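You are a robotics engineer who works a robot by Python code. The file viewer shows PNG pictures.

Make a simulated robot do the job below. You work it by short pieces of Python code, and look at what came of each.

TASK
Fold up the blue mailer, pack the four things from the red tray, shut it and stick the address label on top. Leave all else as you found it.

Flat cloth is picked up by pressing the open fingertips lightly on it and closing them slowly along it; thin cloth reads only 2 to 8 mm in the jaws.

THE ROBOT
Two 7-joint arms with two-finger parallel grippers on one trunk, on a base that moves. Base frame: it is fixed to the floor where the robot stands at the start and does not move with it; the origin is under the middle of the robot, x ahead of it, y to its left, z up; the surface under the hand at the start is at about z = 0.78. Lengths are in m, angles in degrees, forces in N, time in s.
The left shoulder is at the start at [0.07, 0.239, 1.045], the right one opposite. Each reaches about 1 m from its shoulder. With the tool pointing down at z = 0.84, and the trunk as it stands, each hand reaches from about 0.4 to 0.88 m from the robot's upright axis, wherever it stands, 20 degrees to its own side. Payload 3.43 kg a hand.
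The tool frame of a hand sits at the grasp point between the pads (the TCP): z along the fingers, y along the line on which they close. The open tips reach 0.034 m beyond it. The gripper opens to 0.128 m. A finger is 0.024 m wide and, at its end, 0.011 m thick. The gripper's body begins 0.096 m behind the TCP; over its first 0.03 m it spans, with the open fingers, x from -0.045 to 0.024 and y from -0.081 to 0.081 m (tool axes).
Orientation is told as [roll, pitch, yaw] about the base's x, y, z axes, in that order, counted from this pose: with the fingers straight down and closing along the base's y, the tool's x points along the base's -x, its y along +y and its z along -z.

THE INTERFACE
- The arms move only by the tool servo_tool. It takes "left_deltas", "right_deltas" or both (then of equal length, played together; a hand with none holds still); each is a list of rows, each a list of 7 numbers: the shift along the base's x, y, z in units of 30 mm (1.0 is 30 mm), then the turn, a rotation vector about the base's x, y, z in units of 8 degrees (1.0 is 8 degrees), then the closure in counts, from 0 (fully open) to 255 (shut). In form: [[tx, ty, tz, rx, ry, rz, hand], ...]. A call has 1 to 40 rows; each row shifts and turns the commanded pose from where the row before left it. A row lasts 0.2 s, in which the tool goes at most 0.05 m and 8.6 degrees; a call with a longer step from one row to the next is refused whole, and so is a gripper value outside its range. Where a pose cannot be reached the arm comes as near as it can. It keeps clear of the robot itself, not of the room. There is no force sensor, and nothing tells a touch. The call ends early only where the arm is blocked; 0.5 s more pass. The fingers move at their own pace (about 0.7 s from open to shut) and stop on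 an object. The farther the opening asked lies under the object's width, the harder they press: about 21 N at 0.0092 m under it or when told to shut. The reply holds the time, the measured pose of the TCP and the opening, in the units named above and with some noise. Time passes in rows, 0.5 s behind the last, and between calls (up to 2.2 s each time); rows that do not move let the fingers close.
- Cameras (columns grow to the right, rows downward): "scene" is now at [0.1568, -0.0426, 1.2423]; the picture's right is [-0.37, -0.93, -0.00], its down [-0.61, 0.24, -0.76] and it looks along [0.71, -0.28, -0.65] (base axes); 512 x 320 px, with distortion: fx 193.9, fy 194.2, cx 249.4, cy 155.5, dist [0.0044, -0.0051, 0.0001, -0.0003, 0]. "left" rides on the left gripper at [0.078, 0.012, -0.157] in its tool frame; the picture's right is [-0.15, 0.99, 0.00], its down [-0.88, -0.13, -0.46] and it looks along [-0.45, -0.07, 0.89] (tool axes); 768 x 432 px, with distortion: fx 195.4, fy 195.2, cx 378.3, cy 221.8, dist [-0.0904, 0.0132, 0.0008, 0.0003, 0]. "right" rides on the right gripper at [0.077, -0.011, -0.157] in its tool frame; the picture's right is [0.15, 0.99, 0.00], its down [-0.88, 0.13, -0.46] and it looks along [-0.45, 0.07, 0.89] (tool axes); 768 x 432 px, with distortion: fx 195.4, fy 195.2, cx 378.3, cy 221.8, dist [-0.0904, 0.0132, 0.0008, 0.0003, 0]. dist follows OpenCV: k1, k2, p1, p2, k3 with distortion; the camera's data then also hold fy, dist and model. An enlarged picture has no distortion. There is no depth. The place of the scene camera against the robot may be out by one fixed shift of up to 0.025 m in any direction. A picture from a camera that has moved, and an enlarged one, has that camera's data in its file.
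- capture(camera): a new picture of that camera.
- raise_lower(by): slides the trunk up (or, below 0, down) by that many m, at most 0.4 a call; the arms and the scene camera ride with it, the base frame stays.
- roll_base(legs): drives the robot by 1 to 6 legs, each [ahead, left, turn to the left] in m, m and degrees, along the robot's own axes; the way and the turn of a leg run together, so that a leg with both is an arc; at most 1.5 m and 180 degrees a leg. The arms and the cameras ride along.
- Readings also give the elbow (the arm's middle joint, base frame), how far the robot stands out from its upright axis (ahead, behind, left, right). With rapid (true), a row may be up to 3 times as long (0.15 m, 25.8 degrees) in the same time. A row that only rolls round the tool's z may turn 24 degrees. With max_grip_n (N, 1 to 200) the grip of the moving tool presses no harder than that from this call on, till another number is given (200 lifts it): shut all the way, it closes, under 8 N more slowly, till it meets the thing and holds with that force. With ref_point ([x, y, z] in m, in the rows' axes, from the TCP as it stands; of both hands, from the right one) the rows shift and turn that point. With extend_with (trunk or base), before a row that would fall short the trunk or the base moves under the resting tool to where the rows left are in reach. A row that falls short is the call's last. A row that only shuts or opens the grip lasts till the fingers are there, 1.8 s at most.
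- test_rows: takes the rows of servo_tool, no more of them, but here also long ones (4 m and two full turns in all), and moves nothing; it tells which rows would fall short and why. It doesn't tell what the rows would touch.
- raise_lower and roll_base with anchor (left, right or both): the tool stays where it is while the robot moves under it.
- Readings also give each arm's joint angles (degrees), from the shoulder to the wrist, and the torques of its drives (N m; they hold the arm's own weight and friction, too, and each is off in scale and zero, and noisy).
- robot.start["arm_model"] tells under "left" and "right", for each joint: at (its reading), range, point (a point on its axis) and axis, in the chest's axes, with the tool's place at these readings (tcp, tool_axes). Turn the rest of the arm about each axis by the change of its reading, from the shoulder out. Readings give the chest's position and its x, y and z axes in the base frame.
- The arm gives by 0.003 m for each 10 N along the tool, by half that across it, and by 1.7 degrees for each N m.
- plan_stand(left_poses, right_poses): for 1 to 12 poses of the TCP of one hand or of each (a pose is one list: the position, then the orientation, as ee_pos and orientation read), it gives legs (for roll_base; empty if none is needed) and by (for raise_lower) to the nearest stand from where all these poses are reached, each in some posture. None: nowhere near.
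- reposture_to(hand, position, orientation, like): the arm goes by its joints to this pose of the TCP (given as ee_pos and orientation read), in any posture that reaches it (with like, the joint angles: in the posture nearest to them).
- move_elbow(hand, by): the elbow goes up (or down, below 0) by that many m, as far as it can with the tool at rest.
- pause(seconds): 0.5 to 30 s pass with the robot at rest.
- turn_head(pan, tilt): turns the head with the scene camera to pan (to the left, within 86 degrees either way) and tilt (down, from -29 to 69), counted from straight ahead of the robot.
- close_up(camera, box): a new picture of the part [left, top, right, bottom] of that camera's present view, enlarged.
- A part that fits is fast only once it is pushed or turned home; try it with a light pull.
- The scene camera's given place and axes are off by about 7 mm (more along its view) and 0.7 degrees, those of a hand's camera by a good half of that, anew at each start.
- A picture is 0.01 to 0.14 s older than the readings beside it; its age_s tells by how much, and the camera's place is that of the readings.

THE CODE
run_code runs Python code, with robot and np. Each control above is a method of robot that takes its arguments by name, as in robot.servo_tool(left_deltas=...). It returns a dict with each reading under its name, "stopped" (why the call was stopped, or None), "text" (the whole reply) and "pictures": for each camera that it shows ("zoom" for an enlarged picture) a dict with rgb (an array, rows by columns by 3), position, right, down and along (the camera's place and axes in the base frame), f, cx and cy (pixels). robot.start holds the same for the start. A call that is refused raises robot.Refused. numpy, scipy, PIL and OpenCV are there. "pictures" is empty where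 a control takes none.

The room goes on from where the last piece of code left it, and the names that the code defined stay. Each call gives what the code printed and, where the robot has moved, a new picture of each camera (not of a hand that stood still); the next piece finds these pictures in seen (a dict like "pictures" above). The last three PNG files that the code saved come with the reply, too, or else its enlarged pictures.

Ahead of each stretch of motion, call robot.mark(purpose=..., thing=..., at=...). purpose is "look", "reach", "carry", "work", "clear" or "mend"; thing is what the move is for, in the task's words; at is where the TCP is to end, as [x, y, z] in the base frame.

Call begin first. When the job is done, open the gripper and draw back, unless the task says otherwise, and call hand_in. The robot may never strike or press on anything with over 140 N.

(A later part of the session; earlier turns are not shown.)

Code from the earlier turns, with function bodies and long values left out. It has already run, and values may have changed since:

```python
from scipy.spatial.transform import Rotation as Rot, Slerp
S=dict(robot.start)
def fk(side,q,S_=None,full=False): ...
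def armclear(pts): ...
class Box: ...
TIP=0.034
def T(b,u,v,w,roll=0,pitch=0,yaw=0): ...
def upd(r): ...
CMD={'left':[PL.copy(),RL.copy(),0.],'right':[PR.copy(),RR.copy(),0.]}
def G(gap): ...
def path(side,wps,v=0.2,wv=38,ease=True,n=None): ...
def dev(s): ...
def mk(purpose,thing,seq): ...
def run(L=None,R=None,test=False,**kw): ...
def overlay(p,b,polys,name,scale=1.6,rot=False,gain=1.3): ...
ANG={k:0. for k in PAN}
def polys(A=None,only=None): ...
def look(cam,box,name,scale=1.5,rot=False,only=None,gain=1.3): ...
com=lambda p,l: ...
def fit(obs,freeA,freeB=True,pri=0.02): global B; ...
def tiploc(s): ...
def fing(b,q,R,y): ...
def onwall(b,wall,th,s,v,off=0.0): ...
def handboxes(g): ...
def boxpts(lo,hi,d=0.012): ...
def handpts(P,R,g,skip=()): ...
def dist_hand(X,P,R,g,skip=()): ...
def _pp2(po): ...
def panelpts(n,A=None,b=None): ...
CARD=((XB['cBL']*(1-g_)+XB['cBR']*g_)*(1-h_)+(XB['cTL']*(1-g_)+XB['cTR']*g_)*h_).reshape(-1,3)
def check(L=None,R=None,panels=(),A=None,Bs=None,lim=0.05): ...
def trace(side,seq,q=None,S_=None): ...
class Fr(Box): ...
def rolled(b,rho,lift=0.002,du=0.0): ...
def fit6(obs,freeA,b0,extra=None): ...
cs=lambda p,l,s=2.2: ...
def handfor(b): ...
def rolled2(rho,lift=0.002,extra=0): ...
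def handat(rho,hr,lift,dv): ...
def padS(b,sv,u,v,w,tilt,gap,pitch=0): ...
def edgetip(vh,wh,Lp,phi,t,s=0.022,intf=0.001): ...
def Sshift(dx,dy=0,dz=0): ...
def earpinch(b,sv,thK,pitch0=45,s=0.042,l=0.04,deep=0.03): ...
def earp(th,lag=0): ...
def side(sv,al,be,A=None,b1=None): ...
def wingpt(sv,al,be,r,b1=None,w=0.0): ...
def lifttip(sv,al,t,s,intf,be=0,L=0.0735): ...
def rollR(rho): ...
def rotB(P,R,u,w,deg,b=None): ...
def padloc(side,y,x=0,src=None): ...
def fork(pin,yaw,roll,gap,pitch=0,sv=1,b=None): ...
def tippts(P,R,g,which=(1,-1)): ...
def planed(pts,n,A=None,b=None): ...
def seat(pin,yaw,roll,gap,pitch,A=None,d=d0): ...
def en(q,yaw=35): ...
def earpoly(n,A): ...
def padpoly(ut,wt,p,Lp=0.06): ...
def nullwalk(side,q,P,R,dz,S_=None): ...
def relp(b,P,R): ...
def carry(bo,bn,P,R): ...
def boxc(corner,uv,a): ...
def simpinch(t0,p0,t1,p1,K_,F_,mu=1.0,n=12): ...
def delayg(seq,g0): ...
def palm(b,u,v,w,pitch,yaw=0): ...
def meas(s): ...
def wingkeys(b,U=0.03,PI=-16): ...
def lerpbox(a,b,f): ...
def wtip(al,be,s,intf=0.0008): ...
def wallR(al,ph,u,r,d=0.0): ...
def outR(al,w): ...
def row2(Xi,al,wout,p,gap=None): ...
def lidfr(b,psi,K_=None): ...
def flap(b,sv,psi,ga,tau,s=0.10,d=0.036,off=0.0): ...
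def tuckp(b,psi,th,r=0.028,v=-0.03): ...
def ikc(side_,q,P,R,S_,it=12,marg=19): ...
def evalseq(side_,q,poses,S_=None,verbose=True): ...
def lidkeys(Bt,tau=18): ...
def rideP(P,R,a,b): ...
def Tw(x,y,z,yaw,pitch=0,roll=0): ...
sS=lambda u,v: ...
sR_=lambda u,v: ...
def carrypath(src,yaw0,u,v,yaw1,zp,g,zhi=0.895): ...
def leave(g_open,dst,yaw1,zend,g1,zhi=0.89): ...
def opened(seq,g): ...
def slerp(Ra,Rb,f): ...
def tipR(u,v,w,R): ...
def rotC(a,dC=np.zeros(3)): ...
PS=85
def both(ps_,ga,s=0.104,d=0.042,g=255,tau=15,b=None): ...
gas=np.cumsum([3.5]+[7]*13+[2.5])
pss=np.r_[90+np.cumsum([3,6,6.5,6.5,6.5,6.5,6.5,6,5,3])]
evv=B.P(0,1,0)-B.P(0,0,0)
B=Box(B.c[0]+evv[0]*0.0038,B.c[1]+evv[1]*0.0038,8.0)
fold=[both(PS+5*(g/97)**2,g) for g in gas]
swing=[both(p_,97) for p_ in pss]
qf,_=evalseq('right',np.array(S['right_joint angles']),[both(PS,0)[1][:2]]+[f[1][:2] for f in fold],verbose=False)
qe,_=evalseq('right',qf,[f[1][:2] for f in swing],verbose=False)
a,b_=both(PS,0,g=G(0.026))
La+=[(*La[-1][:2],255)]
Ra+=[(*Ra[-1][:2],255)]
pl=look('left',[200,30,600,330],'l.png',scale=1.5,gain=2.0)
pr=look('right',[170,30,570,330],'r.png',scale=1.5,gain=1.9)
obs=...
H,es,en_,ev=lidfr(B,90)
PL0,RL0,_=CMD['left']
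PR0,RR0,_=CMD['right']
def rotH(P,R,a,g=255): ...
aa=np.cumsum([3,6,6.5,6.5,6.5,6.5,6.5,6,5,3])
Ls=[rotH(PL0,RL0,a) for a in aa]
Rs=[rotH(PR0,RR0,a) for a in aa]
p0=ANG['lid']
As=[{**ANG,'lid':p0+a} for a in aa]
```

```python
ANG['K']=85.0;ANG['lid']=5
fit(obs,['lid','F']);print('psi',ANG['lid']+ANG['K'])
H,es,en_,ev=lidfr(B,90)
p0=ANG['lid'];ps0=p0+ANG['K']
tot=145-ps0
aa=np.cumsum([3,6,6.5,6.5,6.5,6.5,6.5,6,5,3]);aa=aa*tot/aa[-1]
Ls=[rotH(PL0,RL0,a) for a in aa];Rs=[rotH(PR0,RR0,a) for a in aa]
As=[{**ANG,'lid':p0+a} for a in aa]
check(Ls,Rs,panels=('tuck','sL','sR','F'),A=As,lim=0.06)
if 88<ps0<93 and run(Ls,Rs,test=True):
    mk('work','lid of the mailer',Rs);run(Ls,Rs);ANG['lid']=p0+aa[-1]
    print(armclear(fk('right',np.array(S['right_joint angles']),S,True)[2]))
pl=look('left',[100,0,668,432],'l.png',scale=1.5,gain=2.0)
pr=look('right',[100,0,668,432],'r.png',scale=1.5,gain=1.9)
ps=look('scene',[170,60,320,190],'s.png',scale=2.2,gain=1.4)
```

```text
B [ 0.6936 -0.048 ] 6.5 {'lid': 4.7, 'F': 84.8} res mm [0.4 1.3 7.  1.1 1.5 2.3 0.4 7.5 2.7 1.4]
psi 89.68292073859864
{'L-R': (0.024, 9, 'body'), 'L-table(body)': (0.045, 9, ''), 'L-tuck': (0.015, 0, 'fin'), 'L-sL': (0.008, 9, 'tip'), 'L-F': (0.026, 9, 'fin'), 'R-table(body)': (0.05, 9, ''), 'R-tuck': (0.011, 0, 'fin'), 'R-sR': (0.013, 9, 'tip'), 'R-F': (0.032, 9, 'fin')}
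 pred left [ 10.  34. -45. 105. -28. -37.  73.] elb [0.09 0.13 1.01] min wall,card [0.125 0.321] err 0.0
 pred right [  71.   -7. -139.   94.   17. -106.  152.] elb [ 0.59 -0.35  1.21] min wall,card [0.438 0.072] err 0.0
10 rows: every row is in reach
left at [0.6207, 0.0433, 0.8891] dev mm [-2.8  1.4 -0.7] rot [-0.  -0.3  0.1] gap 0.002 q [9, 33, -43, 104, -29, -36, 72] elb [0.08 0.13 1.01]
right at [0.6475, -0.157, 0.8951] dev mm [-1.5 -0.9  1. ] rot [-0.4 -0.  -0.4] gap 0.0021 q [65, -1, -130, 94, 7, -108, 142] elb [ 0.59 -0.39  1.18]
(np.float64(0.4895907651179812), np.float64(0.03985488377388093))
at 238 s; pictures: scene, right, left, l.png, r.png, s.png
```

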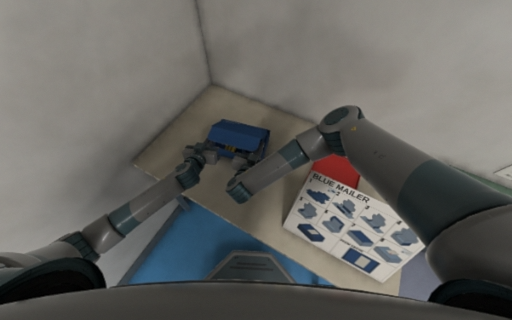

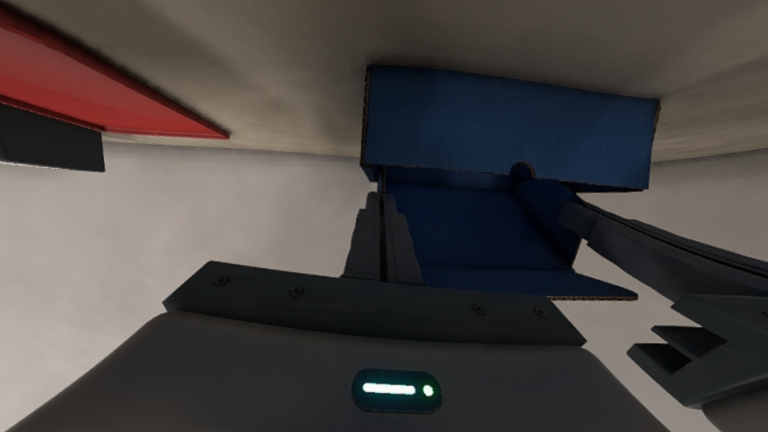

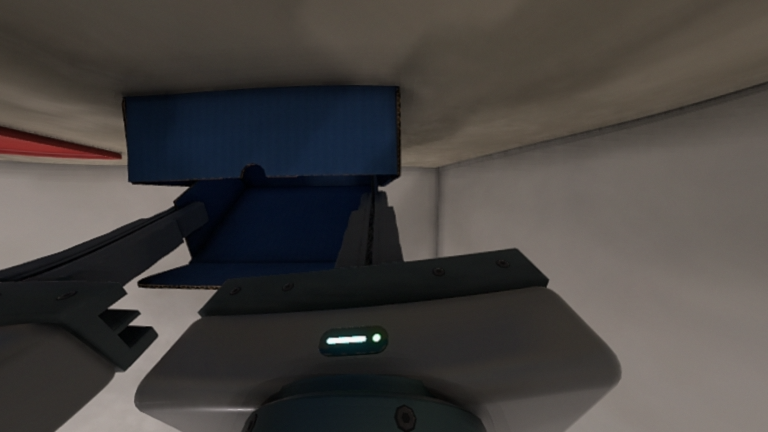

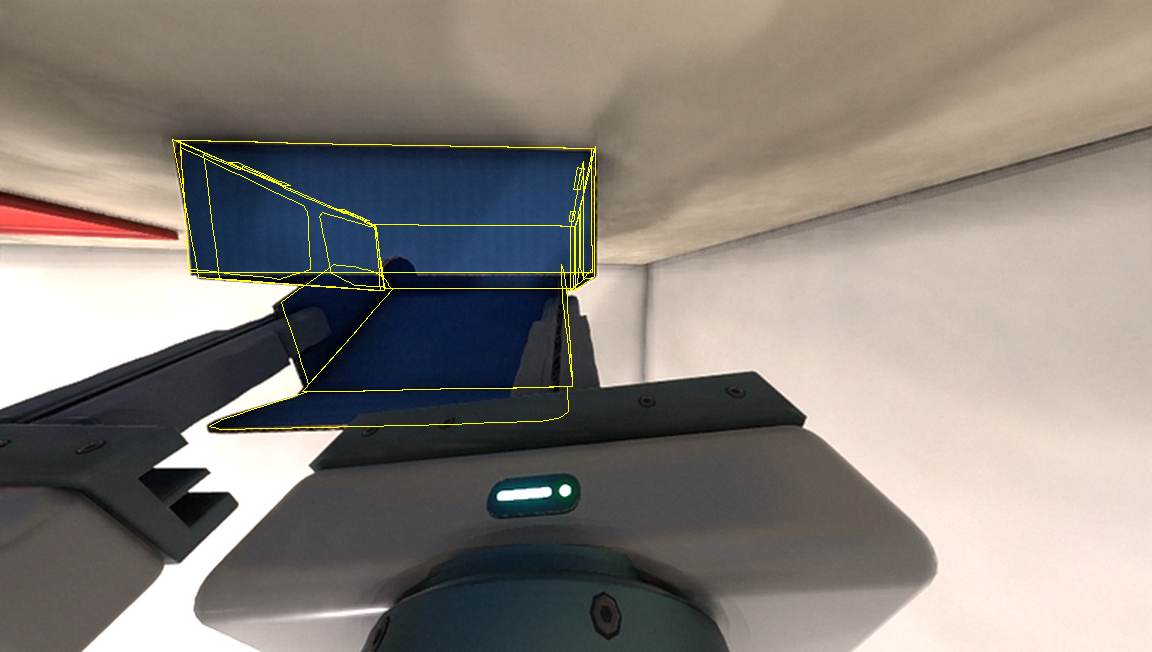

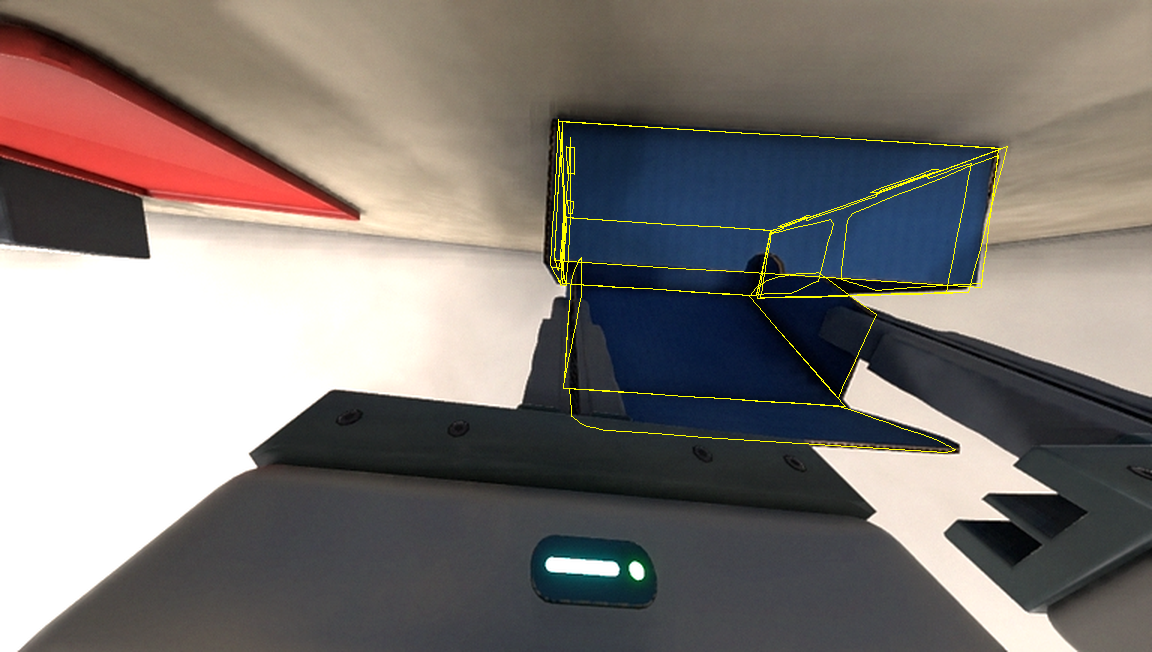

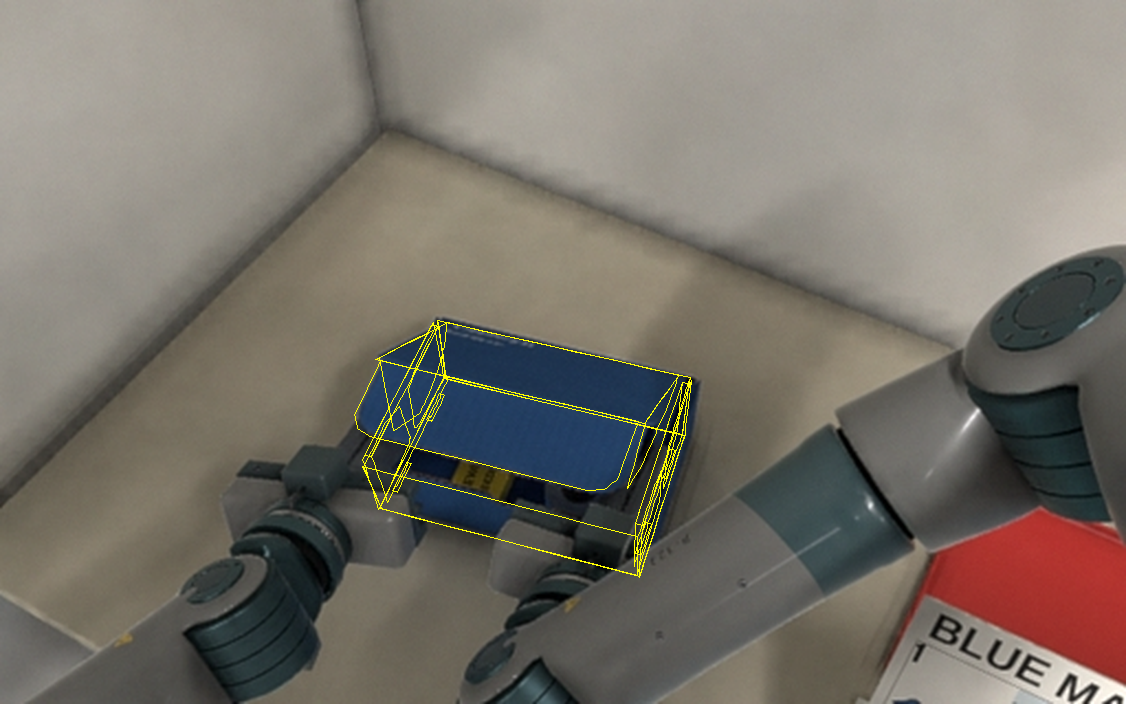

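```python
obs=com(pl,[((174,140),'base',(-0.078,-0.119,0)),((597,148),'base',(-0.078,0.119,0)),((191,272),'F',(-0.1495,-0.1165)),((596,276),'F',(-0.1495,0.1165)),((301,392),'lid',(0.3,-0.106)),((209,428),'tuck',(0.3625,-0.094))])
obs+=com(pr,[((553,119),'base',(-0.078,-0.119,0)),((1003,149),'base',(-0.078,0.119,0)),((547,259),'F',(-0.1495,-0.1165)),((979,287),'F',(-0.1495,0.1165)),((846,406),'lid',(0.3,0.106)),((958,449),'tuck',(0.3625,0.094))])
fit(obs,['lid','tuck']);print('psi',ANG['lid']+ANG['K'])
qR0=np.array(S['right_joint angles']);qL0=np.array(S['left_joint angles'])
def stop(vc,roll,gap,pitch=0,u=0.098,wlow=0.014):
    R=B.O(roll,pitch,0);w=wlow+(gap/2+0.011)*abs(np.sin(np.radians(roll)))
    return (*tipR(u,vc,w,R),G(gap))
for vc,roll in((-0.03,0),(-0.02,15),(-0.01,25),(0.0,25),(0.0,32)):
    P,R,g=stop(vc,roll,0.07)
    print(vc,roll,R[:,2].round(2))
    evalseq('right',qR0,[T(B,-0.05,-0.17,0.16,pitch=-40),T(B,0.05,-0.16,0.15,roll=roll*.5,pitch=-10),(P,R)][:3],verbose=False)
    q,c=evalseq('right',qR0,[T(B,-0.05,-0.17,0.16,pitch=-40),T(B,0.05,-0.16,0.15,roll=roll*.5,pitch=-10),(P,R)],verbose=False);print('  ',q.round(),c.round(3))
```

```text
B [ 0.6947 -0.0482] 6.49 {'lid': 60.6, 'tuck': 35.9} res mm [1.1 1.1 0.8 2.9 1.4 0.8 1.3 1.4 2.7 0.3 1.1 1.3]
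psi 145.5553136121648
-0.03 0 [ 0.  0. -1.]
   [  65.  -19. -102.    2.   94.  -66.   36.] [ 0.365  0.07   0.    -0.029]
-0.02 15 [-0.03  0.26 -0.97]
   [ 67.  -7. -98.  21.  99. -57.  38.] [ 0.403  0.07  13.256 -0.   ]
-0.01 25 [-0.05  0.42 -0.91]
   [ 66.   1. -96.  33. 103. -49.  37.] [ 0.437  0.07  13.256 -0.   ]
0.0 25 [-0.05  0.42 -0.91]
   [ 66.  -1. -95.  30. 104. -50.  35.] [ 0.427  0.07  13.256 -0.   ]
0.0 32 [-0.06  0.53 -0.85]
   [ 65.   4. -93.  36. 108. -45.  32.] [ 0.455  0.07  13.256 -0.   ]
at 238 s; pictures: none, as the robot has not moved
```

```python
def axesB(b=None):
    b=b or B;o_=b.P(0,0,0);return b.P(1,0,0)-o_,b.P(0,1,0)-o_,b.P(0,0,1)-o_
def lfork(ps_,th,be,gap,r=0.042,v=-0.025,lift=0.0,b=None):
    b=b or B;eu,ev,ew=axesB(b);H,es,en_,_=lidfr(b,ps_);t=np.radians(th);et=es*np.cos(t)+en_*np.sin(t);nout=es*np.sin(t)-en_*np.cos(t)
    be=np.radians(be);z=eu*np.sin(be)-ew*np.cos(be);e=eu*np.cos(be)+ew*np.sin(be);R=np.array([ev,np.cross(z,ev),z]).T
    A=H+0.1505*es+r*et+v*ev+nout*(0.0015+lift+max(0,0.011*(e@nout)))
    return A+e*gap/2-z*TIP,R,G(gap)
ANG['dL']=ANG['dR']=92
PSI=ANG['lid']+ANG['K']
Pl0,Rl0,_=CMD['left'];Pr0,Rr0,_=CMD['right']
go=G(0.014)
relL=[(Pl0,Rl0,go)];relR=[(Pr0,Rr0,go)]
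sv_={k:list(v) for k,v in CMD.items()};CMD['left'][2]=go;CMD['right'][2]=go
eu,ev,ew=axesB()
print(tiploc('left'),tiploc('right'))
# right
Ps,Rs_,gs=stop(-0.01,28,0.07,u=0.0995)
Pr1=Pr0-Rr0[:,2]*0.036
t1=B.loc(Pr1+Rr0[:,2]*TIP);print(t1)
wr=[(Pr1,Rr0,go),(*tipR(t1[0]-0.004,-0.135,t1[2]+0.004,slerp(Rr0,Rs_,0.07)),go),(*tipR(t1[0]+0.015,-0.155,t1[2]+0.02,slerp(Rr0,Rs_,0.3)),G(0.02)),(*tipR(0.03,-0.158,0.135,slerp(Rr0,Rs_,0.58)),G(0.04)),(*tipR(0.095,-0.11,0.13,slerp(Rr0,Rs_,0.85)),G(0.06)),(*tipR(0.113,-0.045,0.10,Rs_),gs),(*tipR(0.106,-0.02,0.055,Rs_),gs),(Ps,Rs_,gs)]
Rq=path('right',wr,v=0.17,wv=38)
# left
Ph,Rh,gh=lfork(PSI,36,28,0.05,lift=0.012)
Pl1=Pl0-Rl0[:,2]*0.036
t2=B.loc(Pl1+Rl0[:,2]*TIP);th_=B.loc(Ph+Rh[:,2]*TIP);print(t2,th_)
wl=[(Pl1,Rl0,go),(*tipR(t2[0]-0.006,0.135,t2[2]+0.006,slerp(Rl0,Rh,0.05)),go),(*tipR(t2[0]-0.012,0.15,t2[2]+0.05,slerp(Rl0,Rh,0.27)),G(0.02)),(*tipR(t2[0]-0.014,0.13,0.205,slerp(Rl0,Rh,0.55)),G(0.035)),(*tipR(th_[0]-0.003,0.05,0.215,slerp(Rl0,Rh,0.85)),gh),(*tipR(th_[0],-0.012,th_[2]+0.012,Rh),gh),(Ph,Rh,gh)]
Lq=path('left',wl,v=0.17,wv=38)
n=max(len(Lq),len(Rq));print(len(Lq),len(Rq));Lq=path('left',wl,v=0.17,wv=38,n=n);Rq=path('right',wr,v=0.17,wv=38,n=n)
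check(Lq[2:],Rq[2:],panels=('tuck','lid','dL','dR','sL','sR','F','K','oR'),lim=0.06)
run(Lq,Rq,test=True)
for k in CMD: CMD[k]=sv_[k]
qr_,_=evalseq('right',qR0,[w[:2] for w in wr]);ql_,_=evalseq('left',qL0,[w[:2] for w in wl]+[lfork(PSI,100,30,0.05)[:2],lfork(160,100,40,0.05)[:2],lfork(180,90,10,0.05,r=0.0)[:2]])
```

```text
[-0.0286  0.0988  0.0972] [-0.0256 -0.1028  0.1016]
[-0.05947381 -0.10195612  0.11374633]
[-0.06247961  0.09746679  0.10944451] [-0.06166107 -0.025       0.18813529]
17 16
{'L-R': (0.034, 14, 'cam'), 'L-tuck': (0.014, 14, 'tip'), 'L-lid': (0.034, 1, 'tip'), 'L-dL': (0.025, 0, 'tip'), 'L-sL': (0.033, 0, 'tip'), 'L-F': (0.037, 0, 'tip'), 'R-card': (0.034, 3, 'body'), 'R-table(body)': (0.041, 14, ''), 'R-tuck': (0.016, 0, 'fin'), 'R-lid': (0.005, 14, 'tip'), 'R-dR': (0.016, 14, 'fin'), 'R-sR': (0.022, 14, 'fin'), 'R-F': (0.04, 0, 'tip'), 'R-K': (0.005, 14, 'fin'), 'R-oR': (0.024, 10, 'tip')}
 pred left [ 71.  31. -93. 118.  42. -79. -12.] elb [0.35 0.2  1.24] min wall,card [0.031 0.271] err 0.0
 pred right [  70.    3. -109.   37.  119.  -43.   34.] elb [ 0.62 -0.41  1.21] min wall,card [0.449 0.042] err 0.0
17 rows: every row is in reach
   r [  65   -2 -130   97    7 -113  142] elb [ 0.59 -0.38  1.17] wr [ 0.39 -0.18  0.99] clr [ 0.5   0.05  2.22 -0.  ] hand wall 0.35 tab 0.06
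   r [  67    4 -130  106    8 -111  144] elb [ 0.61 -0.42  1.19] wr [ 0.4  -0.22  1.01] clr [ 0.54  0.04  3.97 -0.  ] hand wall 0.34 tab 0.08
   r [  75   16 -125  117   13  -92  141] elb [ 0.65 -0.5   1.25] wr [ 0.47 -0.27  1.09] clr [ 0.58  0.06 21.65 -0.  ] hand wall 0.32 tab 0.12
   r [  85   26 -123  107   31  -54  127] elb [ 0.67 -0.57  1.32] wr [ 0.62 -0.29  1.14] clr [ 0.59  0.09 24.23 -0.  ] hand wall 0.24 tab 0.12
   r [  91   18 -131   79   96  -23   75] elb [ 0.67 -0.51  1.36] wr [ 0.77 -0.26  1.15] clr [ 0.54  0.21 15.65 -0.  ] hand wall 0.16 tab 0.12
   r [  77   10 -112   50  120  -42   40] elb [ 0.65 -0.45  1.27] wr [ 0.83 -0.21  1.12] clr [ 0.48  0.2  33.5  -0.  ] hand wall 0.12 tab 0.09
   r [  72    5 -110   39  121  -43   34] elb [ 0.63 -0.42  1.23] wr [ 0.82 -0.18  1.07] clr [ 0.46  0.15 27.56 -0.  ] hand wall 0.13 tab 0.04
   r [  69    2 -110   35  121  -43   32] elb [ 0.61 -0.4   1.21] wr [ 0.81 -0.17  1.06] clr [ 0.45  0.13 25.02 -0.  ] hand wall 0.14 tab 0.02
   l [  6  35 -43 110 -29 -39  72] elb [0.06 0.13 1.01] wr [0.37 0.   0.98] clr [ 0.2   0.32 34.07 -0.  ] hand wall 0.25 tab 0.06
   l [  8  42 -44 111 -24 -36  70] elb [0.05 0.18 1.05] wr [0.36 0.05 0.99] clr [ 0.16  0.37 33.4  -0.  ] hand wall 0.21 tab 0.07
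   l [ 26  56 -60 117  -3 -39  50] elb [0.08 0.26 1.14] wr [0.37 0.09 1.07] clr [ 0.07  0.43 26.56 -0.  ] hand wall 0.18 tab 0.14
   l [ 52  60 -79 123  25 -48  17] elb [0.14 0.3  1.23] wr [0.4  0.09 1.17] clr [ 0.03  0.44 21.   -0.  ] hand wall 0.18 tab 0.19
   l [ 68  45 -89 122  40 -69  -6] elb [0.27 0.26 1.25] wr [ 0.47 -0.    1.22] clr [ 0.04  0.36 20.6  -0.  ] hand wall 0.24 tab 0.20
   l [ 72  33 -94 118  43 -78 -13] elb [0.35 0.21 1.26] wr [ 0.51 -0.08  1.22] clr [ 0.09  0.29 25.8  -0.  ] hand wall 0.31 tab 0.19
   l [ 71  31 -94 117  42 -78 -12] elb [0.35 0.2  1.25] wr [ 0.51 -0.09  1.21] clr [ 0.1   0.27 26.77 -0.  ] hand wall 0.32 tab 0.18
   l [ 67  29 -96 110  35 -72 -13] elb [0.35 0.19 1.21] wr [ 0.53 -0.09  1.15] clr [ 0.12  0.24 34.08 -0.  ] hand wall 0.32 tab 0.12
   l [ 59  31 -99 112  15 -70  -6] elb [0.32 0.19 1.17] wr [ 0.48 -0.1   1.09] clr [ 0.12  0.22 32.13 -0.  ] hand wall 0.32 tab 0.08
   l [ 69  23 -99  92  60 -70 -28] elb [0.39 0.16 1.22] wr [ 0.61 -0.08  1.13] clr [ 0.15  0.24 45.   -0.  ] hand wall 0.29 tab 0.07
at 238 s; pictures: scene
```

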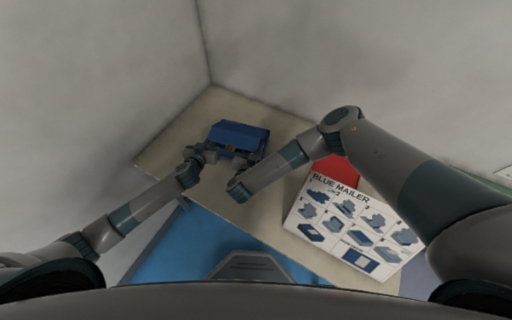

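```python
sv_={k:list(v) for k,v in CMD.items()};CMD['left'][2]=go;CMD['right'][2]=go
def Rzd(a): return Rot.from_euler('z',a,degrees=True).as_matrix()
def Rv(a): return Rot.from_rotvec(ev*np.radians(a)).as_matrix()
Pr1=Pr0-Rr0[:,2]*0.035;t1=B.loc(Pr1+Rr0[:,2]*TIP)
Ra_=Rv(3)@Rr0
wr=[(*tipR(*t1,Ra_),go),(*tipR(t1[0]-0.001,-0.131,t1[2]+0.001,Rv(8)@Rr0),G(0.008)),(*tipR(t1[0]+0.02,-0.136,t1[2]+0.008,Rv(30)@Rr0),G(0.008)),(*tipR(0.03,-0.142,0.125,slerp(Rv(30)@Rr0,Rs_,0.45)),G(0.015)),(*tipR(0.095,-0.11,0.125,slerp(Rv(30)@Rr0,Rs_,0.82)),G(0.05)),(*tipR(0.113,-0.045,0.10,Rs_),gs),(*tipR(0.106,-0.02,0.055,Rs_),gs),(Ps,Rs_,gs)]
print((Rv(30)@Rr0)[:,2])
Ph,Rh,gh=lfork(PSI,36,30,0.05,lift=0.012);th_=B.loc(Ph+Rh[:,2]*TIP)
wl=[(Pl1,Rl0,go),(*tipR(t2[0]-0.003,0.13,t2[2]+0.004,Rzd(6)@slerp(Rl0,Rh,0.04)),G(0.008)),(*tipR(t2[0]-0.004,0.14,t2[2]+0.045,Rzd(18)@slerp(Rl0,Rh,0.22)),G(0.008)),(*tipR(t2[0]-0.004,0.122,0.195,Rzd(22)@slerp(Rl0,Rh,0.48)),G(0.025)),(*tipR(th_[0]-0.003,0.05,0.212,Rzd(10)@slerp(Rl0,Rh,0.8)),gh),(*tipR(th_[0],-0.012,th_[2]+0.012,Rh),gh),(Ph,Rh,gh)]
Lq=path('left',wl,v=0.17,wv=38);Rq=path('right',wr,v=0.17,wv=38)
n=max(len(Lq),len(Rq));print(len(Lq),len(Rq));Lq=path('left',wl,v=0.17,wv=38,n=n);Rq=path('right',wr,v=0.17,wv=38,n=n)
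check(Lq[1:],Rq[1:],panels=('tuck','lid','dL','dR','sL','sR','F','K','oR'),lim=0.06)
for i in range(n): print(i,B.loc(Lq[i][0]+Lq[i][1][:,2]*TIP).round(3),B.loc(Rq[i][0]+Rq[i][1][:,2]*TIP).round(3),round(dist_hand(handpts(*Lq[i]),*Rq[i])[0],3),round(dist_hand(CARD,*Rq[i])[0],3))
run(Lq,Rq,test=True)
for k in CMD: CMD[k]=sv_[k]
qr_,_=evalseq('right',qR0,[w[:2] for w in wr]);ql_,_=evalseq('left',qL0,[w[:2] for w in wl])
```

```text
[ 0.6445926   0.04849979 -0.76298634]
18 16
{'L-R': (0.034, 16, 'cam'), 'L-tuck': (0.009, 1, 'fin'), 'L-lid': (0.023, 3, 'tip'), 'L-dL': (0.014, 0, 'tip'), 'L-sL': (0.024, 0, 'tip'), 'L-F': (0.029, 0, 'tip'), 'R-table(body)': (0.041, 16, ''), 'R-tuck': (0.007, 0, 'fin'), 'R-lid': (0.005, 16, 'tip'), 'R-dR': (0.009, 0, 'tip'), 'R-sR': (0.022, 16, 'fin'), 'R-F': (0.034, 0, 'tip'), 'R-K': (0.005, 16, 'fin'), 'R-oR': (0.025, 12, 'tip')}
0 [-0.046  0.098  0.104] [-0.04  -0.102  0.107] 0.023 0.108
1 [-0.064  0.115  0.112] [-0.059 -0.111  0.114] 0.043 0.1
2 [-0.066  0.133  0.126] [-0.057 -0.131  0.115] 0.071 0.082
3 [-0.066  0.138  0.147] [-0.051 -0.133  0.117] 0.071 0.083
4 [-0.066  0.136  0.162] [-0.045 -0.134  0.119] 0.071 0.084
5 [-0.066  0.131  0.175] [-0.039 -0.136  0.121] 0.069 0.086
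6 [-0.066  0.125  0.187] [-0.021 -0.138  0.122] 0.081 0.079
7 [-0.066  0.117  0.196] [-0.001 -0.139  0.123] 0.103 0.085
8 [-0.066  0.104  0.199] [ 0.019 -0.141  0.124] 0.134 0.103
9 [-0.065  0.091  0.202] [ 0.041 -0.137  0.125] 0.146 0.101
10 [-0.065  0.078  0.205] [ 0.064 -0.125  0.125] 0.16 0.119
11 [-0.065  0.065  0.208] [ 0.087 -0.114  0.125] 0.183 0.147
12 [-0.065  0.052  0.211] [ 0.1   -0.093  0.118] 0.168 0.172
13 [-0.064  0.036  0.21 ] [ 0.107 -0.067  0.108] 0.145 0.193
14 [-0.064  0.02   0.207] [ 0.112 -0.043  0.096] 0.127 0.212
15 [-0.063  0.003  0.204] [ 0.109 -0.029  0.071] 0.089 0.212
16 [-0.062 -0.014  0.2  ] [ 0.103 -0.016  0.047] 0.052 0.215
17 [-0.062 -0.025  0.189] [ 0.099 -0.01   0.036] 0.034 0.216
 pred left [ 58.  31. -78. 119.  35. -87. -22.] elb [0.32 0.19 1.17] min wall,card [0.087 0.27 ] err 0.0
 pred right [ 66.   4. -96.  37. 105. -47.  37.] elb [ 0.61 -0.41  1.2 ] min wall,card [0.449 0.044] err 0.0
18 rows: every row is in reach
   r [  66   -1 -128   99   10 -111  142] elb [ 0.59 -0.39  1.18] wr [ 0.4  -0.18  1.  ] clr [ 0.49  0.05  4.12 -0.  ] hand wall 0.35 tab 0.07
   r [  68    3 -128  105   13 -109  143] elb [ 0.61 -0.41  1.2 ] wr [ 0.41 -0.21  1.02] clr [ 0.52  0.05  6.14 -0.  ] hand wall 0.34 tab 0.09
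   r [  76   12 -118  108   32  -90  132] elb [ 0.65 -0.47  1.25] wr [ 0.5  -0.2   1.11] clr [ 0.51  0.1  24.8  -0.  ] hand wall 0.31 tab 0.11
   r [  81   25 -113  100   48  -57  111] elb [ 0.67 -0.56  1.3 ] wr [ 0.64 -0.25  1.15] clr [ 0.55  0.13 33.93 -0.  ] hand wall 0.24 tab 0.11
   r [  81   22 -111   75   90  -40   68] elb [ 0.67 -0.54  1.3 ] wr [ 0.78 -0.26  1.15] clr [ 0.53  0.21 36.07 -0.  ] hand wall 0.16 tab 0.11
   r [  73   12 -101   50  108  -47   42] elb [ 0.65 -0.46  1.25] wr [ 0.83 -0.21  1.12] clr [ 0.48  0.18 34.63 -0.  ] hand wall 0.12 tab 0.09
   r [  69    5 -100   39  109  -46   37] elb [ 0.62 -0.42  1.21] wr [ 0.82 -0.18  1.07] clr [ 0.46  0.14 28.37 -0.  ] hand wall 0.13 tab 0.04
   r [ 67   3 -99  35 110 -46  34] elb [ 0.61 -0.41  1.2 ] wr [ 0.81 -0.17  1.06] clr [ 0.45  0.12 25.7  -0.  ] hand wall 0.14 tab 0.02
   l [  6  35 -43 110 -29 -39  72] elb [0.06 0.13 1.01] wr [0.37 0.   0.98] clr [ 0.2   0.32 34.07 -0.  ] hand wall 0.25 tab 0.06
   l [  7  37 -42 111 -28 -43  71] elb [0.06 0.14 1.02] wr [0.37 0.02 0.99] clr [ 0.19  0.34 33.11 -0.  ] hand wall 0.23 tab 0.07
   l [ 16  40 -49 119 -17 -62  55] elb [0.1  0.18 1.05] wr [0.39 0.   1.06] clr [ 0.15  0.34 24.97 -0.  ] hand wall 0.24 tab 0.13
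   l [ 31  43 -57 125   4 -77  32] elb [0.16 0.22 1.1 ] wr [ 0.41 -0.    1.14] clr [ 0.11  0.35 18.67 -0.  ] hand wall 0.24 tab 0.18
   l [ 50  40 -69 124  28 -83  -2] elb [0.25 0.23 1.16] wr [ 0.46 -0.03  1.21] clr [ 0.09  0.33 18.2  -0.  ] hand wall 0.26 tab 0.20
   l [ 59  32 -78 120  37 -87 -22] elb [0.32 0.2  1.18] wr [ 0.5  -0.08  1.22] clr [ 0.11  0.29 24.49 -0.  ] hand wall 0.31 tab 0.19
   l [ 58  31 -79 119  35 -87 -22] elb [0.32 0.19 1.17] wr [ 0.5 -0.1  1.2] clr [ 0.12  0.27 25.49 -0.  ] hand wall 0.32 tab 0.18
at 238 s; pictures: scene
```

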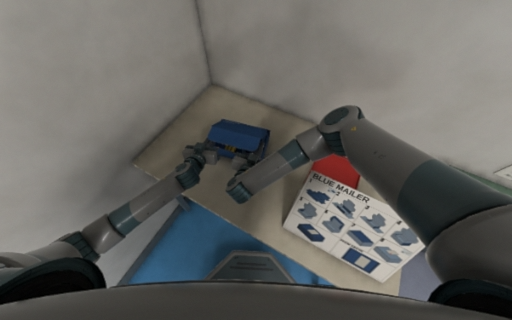

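```python
Lq=[(Pl0,Rl0,go),(Pl0-Rl0[:,2]*0.012,Rl0,go),(Pl0-Rl0[:,2]*0.03,Rl0,go),(Pl0-Rl0[:,2]*0.037,Rl0,go)]
t0=B.loc(Pr0+Rr0[:,2]*TIP)
Rq=[(Pr0,Rr0,go)]+[(*tipR(*(t0+(t1-t0)*f),Rv(2*f)@Rr0),go) for f in(0.33,0.82,1.0)]
if run(Lq,Rq,test=True):
    mk('clear','dust flaps of the mailer',Rq);run(Lq,Rq)
    print(armclear(fk('right',np.array(S['right_joint angles']),S,True)[2]))
pl=look('left',[100,0,668,432],'l.png',scale=1.5,gain=2.0)
pr=look('right',[100,0,668,432],'r.png',scale=1.5,gain=1.9)
ps=look('scene',[170,60,320,190],'s.png',scale=2.2,gain=1.4)
```

```text
pred left [  6.  36. -43. 111. -28. -39.  72.] elb [0.06 0.14 1.02] min wall,card [0.201 0.32 ] err 0.0
 pred right [  65.   -1. -128.   99.    9. -112.  142.] elb [ 0.59 -0.39  1.18] min wall,card [0.49  0.039] err 0.0
4 rows: every row is in reach
left at [0.5886, 0.0375, 0.9037] dev mm [-0.5  1.   1.4] rot [-0.2 -0.   0. ] gap 0.0139 q [6, 36, -42, 111, -29, -39, 72] elb [0.06 0.13 1.02]
right at [0.6164, -0.1585, 0.9092] dev mm [-0.2  0.4  2.2] rot [-0.4 -0.1 -0.2] gap 0.0139 q [63, 0, -125, 99, 5, -113, 137] elb [ 0.59 -0.4   1.16]
(np.float64(0.4943958471657354), np.float64(0.03880828153132337))
at 240 s; pictures: scene, right, left, l.png, r.png, s.png
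```

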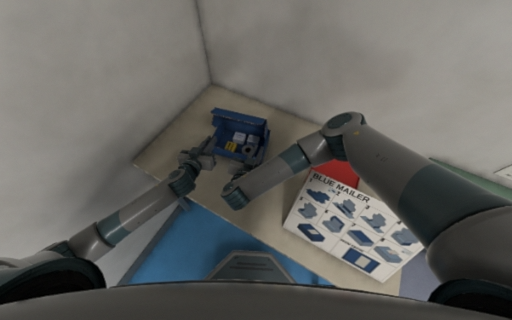

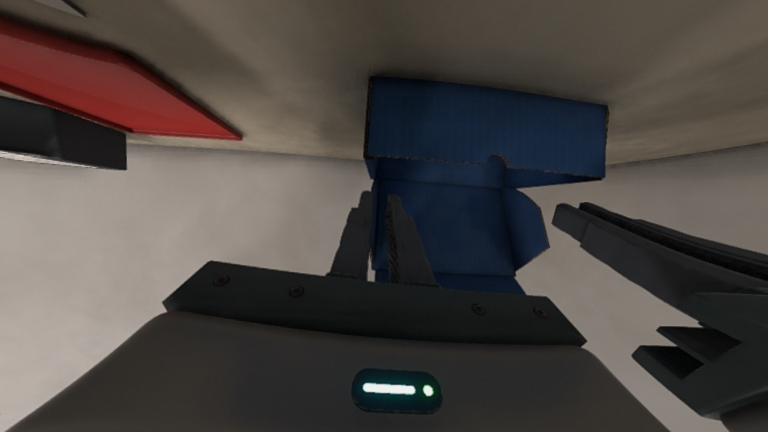

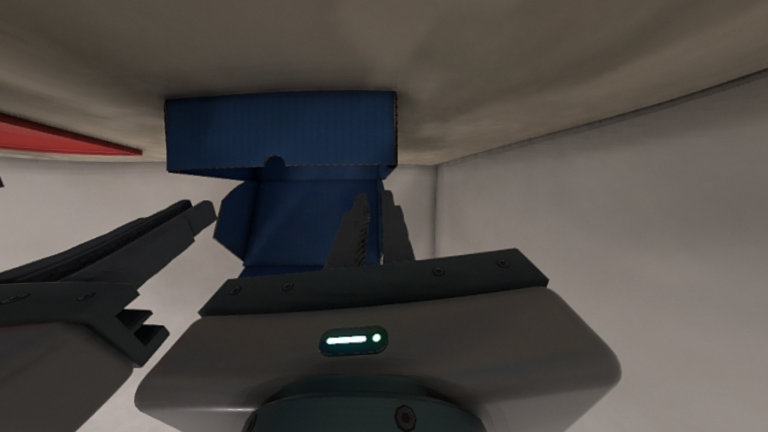

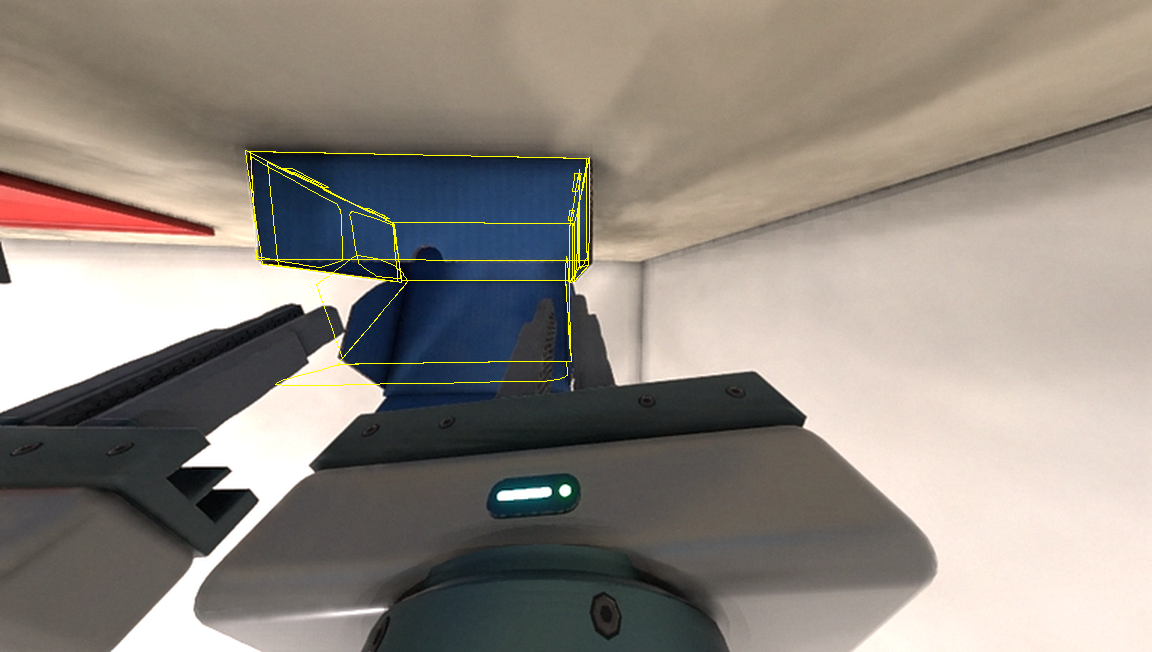

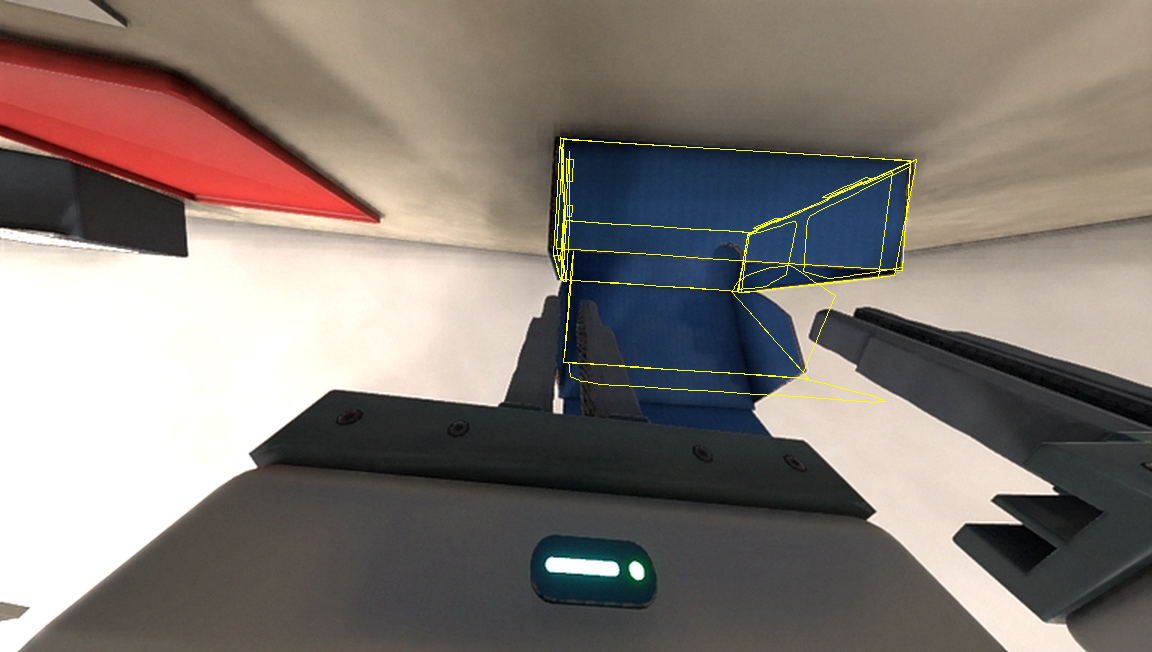

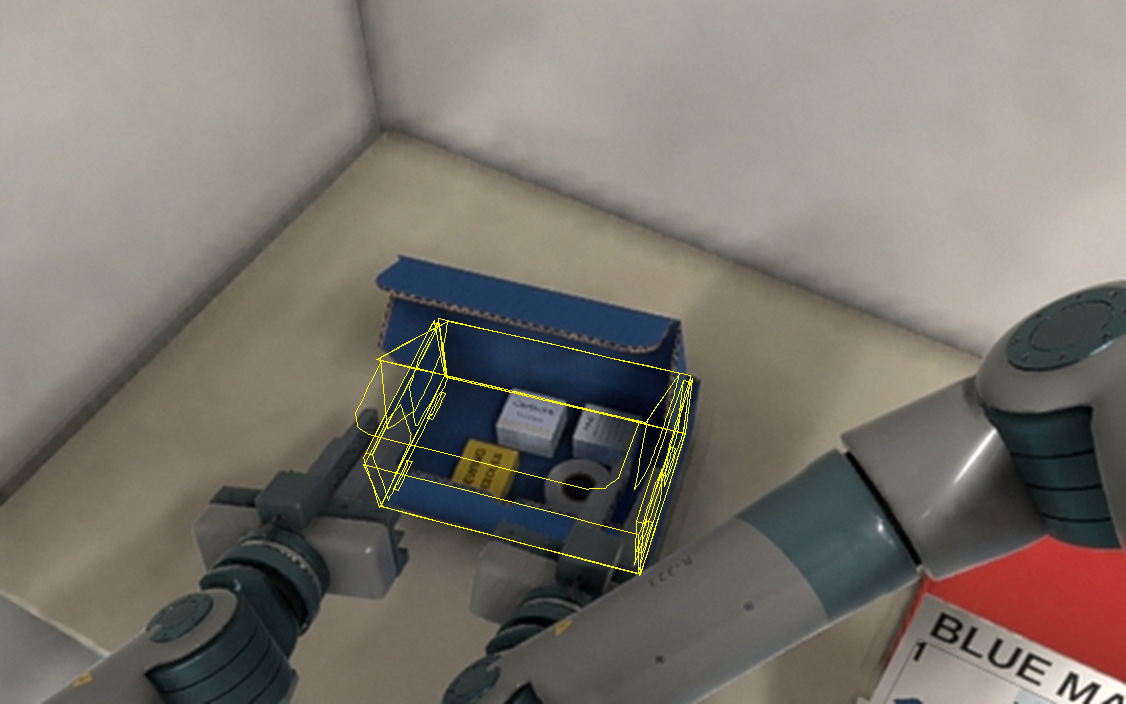

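```python
pl2=look('left',[190,150,330,290],'l.png',scale=1.5,gain=3.0,only=['base'])
pr2=look('right',[450,150,590,290],'r.png',scale=1.5,gain=3.0,only=['base'])
ps2=look('scene',[195,95,285,175],'s.png',scale=2.2,gain=1.8,only=['base'])
```

```text
at 240 s; pictures: l.png, r.png, s.png
```

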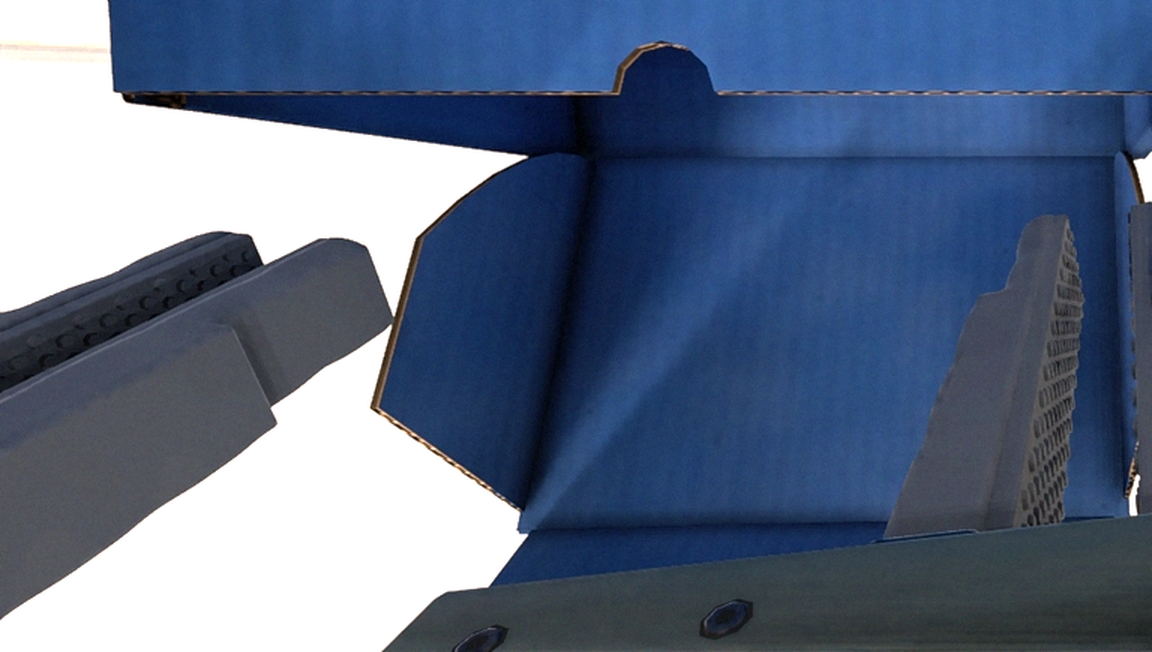

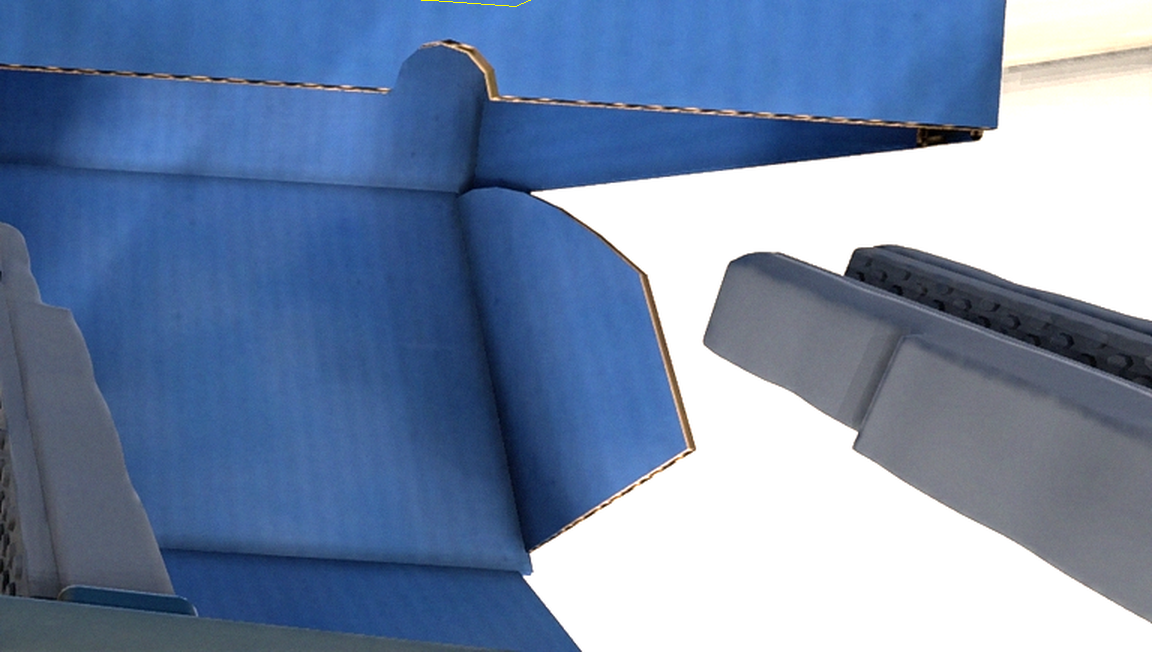

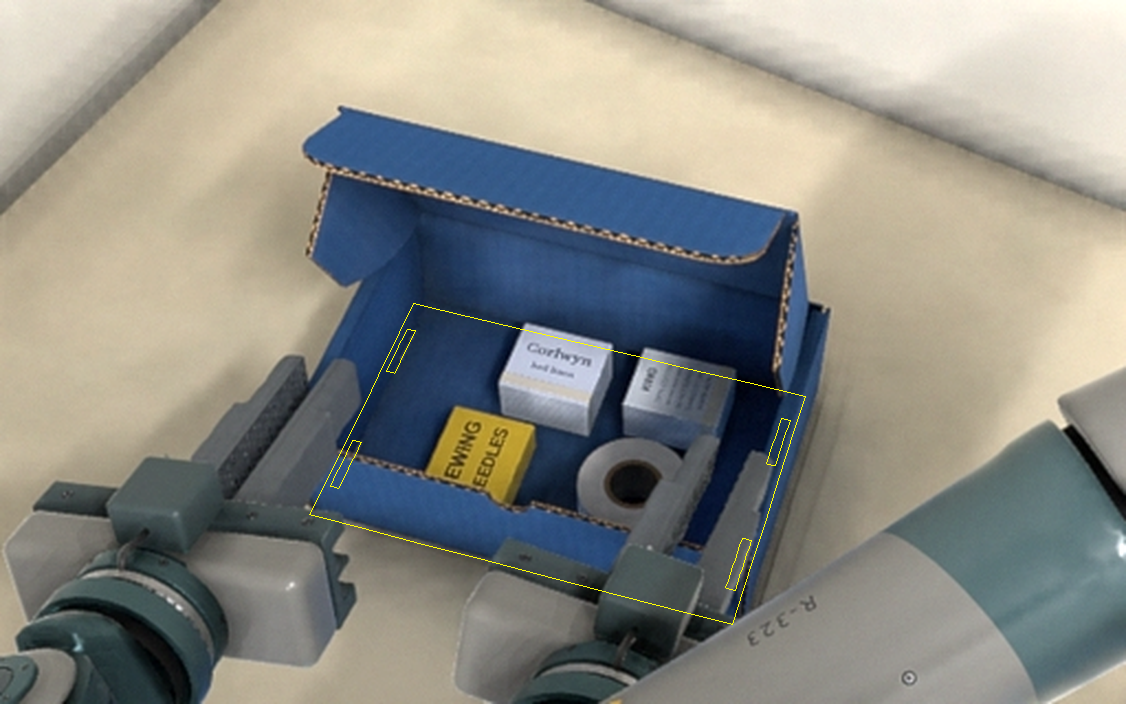

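```python
ANG.update(lid=27,dL=86,dR=86)
obs=com(pl2,[((418,238),'dR',(0.215,-0.171)),((374,406),'dR',(0.271,-0.171)),((521,528),'lid',(0.3,-0.106)),((586,157),'lid',(0.1495,-0.106)),((114,92),'F',(-0.1495,-0.1155))])
obs+=com(pr2,[((644,275),'dL',(0.215,0.171)),((691,449),'dL',(0.271,0.171)),((528,571),'lid',(0.3,0.106)),((458,194),'lid',(0.1495,0.106)),((998,128),'F',(-0.1495,0.1155))])
obs+=cs(ps2,[((342,107),'lid',(0.3,0.106)),((797,212),'lid',(0.3,-0.106)),((309,254),'dL',(0.271,0.171)),((342,286),'dL',(0.215,0.171)),((776,370),'dR',(0.271,-0.171)),((735,261),'tuck',(0.3665,-0.083)),((322,164),'tuck',(0.3665,0.083))])
obs+=com(pl,[((246,151),'base',(-0.078,-0.119,0)),((591,158),'base',(-0.078,0.119,0))])+com(pr,[((556,137),'base',(-0.078,-0.119,0)),((913,160),'base',(-0.078,0.119,0))])
fit(obs,['lid','tuck','dL','dR']);PSI=ANG['lid']+ANG['K'];print('psi',PSI)
overlay(pl2,B,polys(),'l.png',1.5,False,3.0);overlay(pr2,B,polys(),'r.png',1.5,False,3.0);overlay(ps2,B,polys(),'s.png',2.2,False,1.8)
```

```text
B [ 0.6957 -0.0502] 6.38 {'lid': 30.6, 'tuck': 38.8, 'dL': 82.4, 'dR': 81.4} res mm [ 2.   1.3  1.   3.8  2.   2.4  2.   4.   4.3  1.3  1.5  5.8  2.6  1.3  2.4 16.   0.8  2.3  1.9  0.9  0.8]
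psi 115.63724241801773
at 240 s; pictures: l.png, r.png, s.png
```

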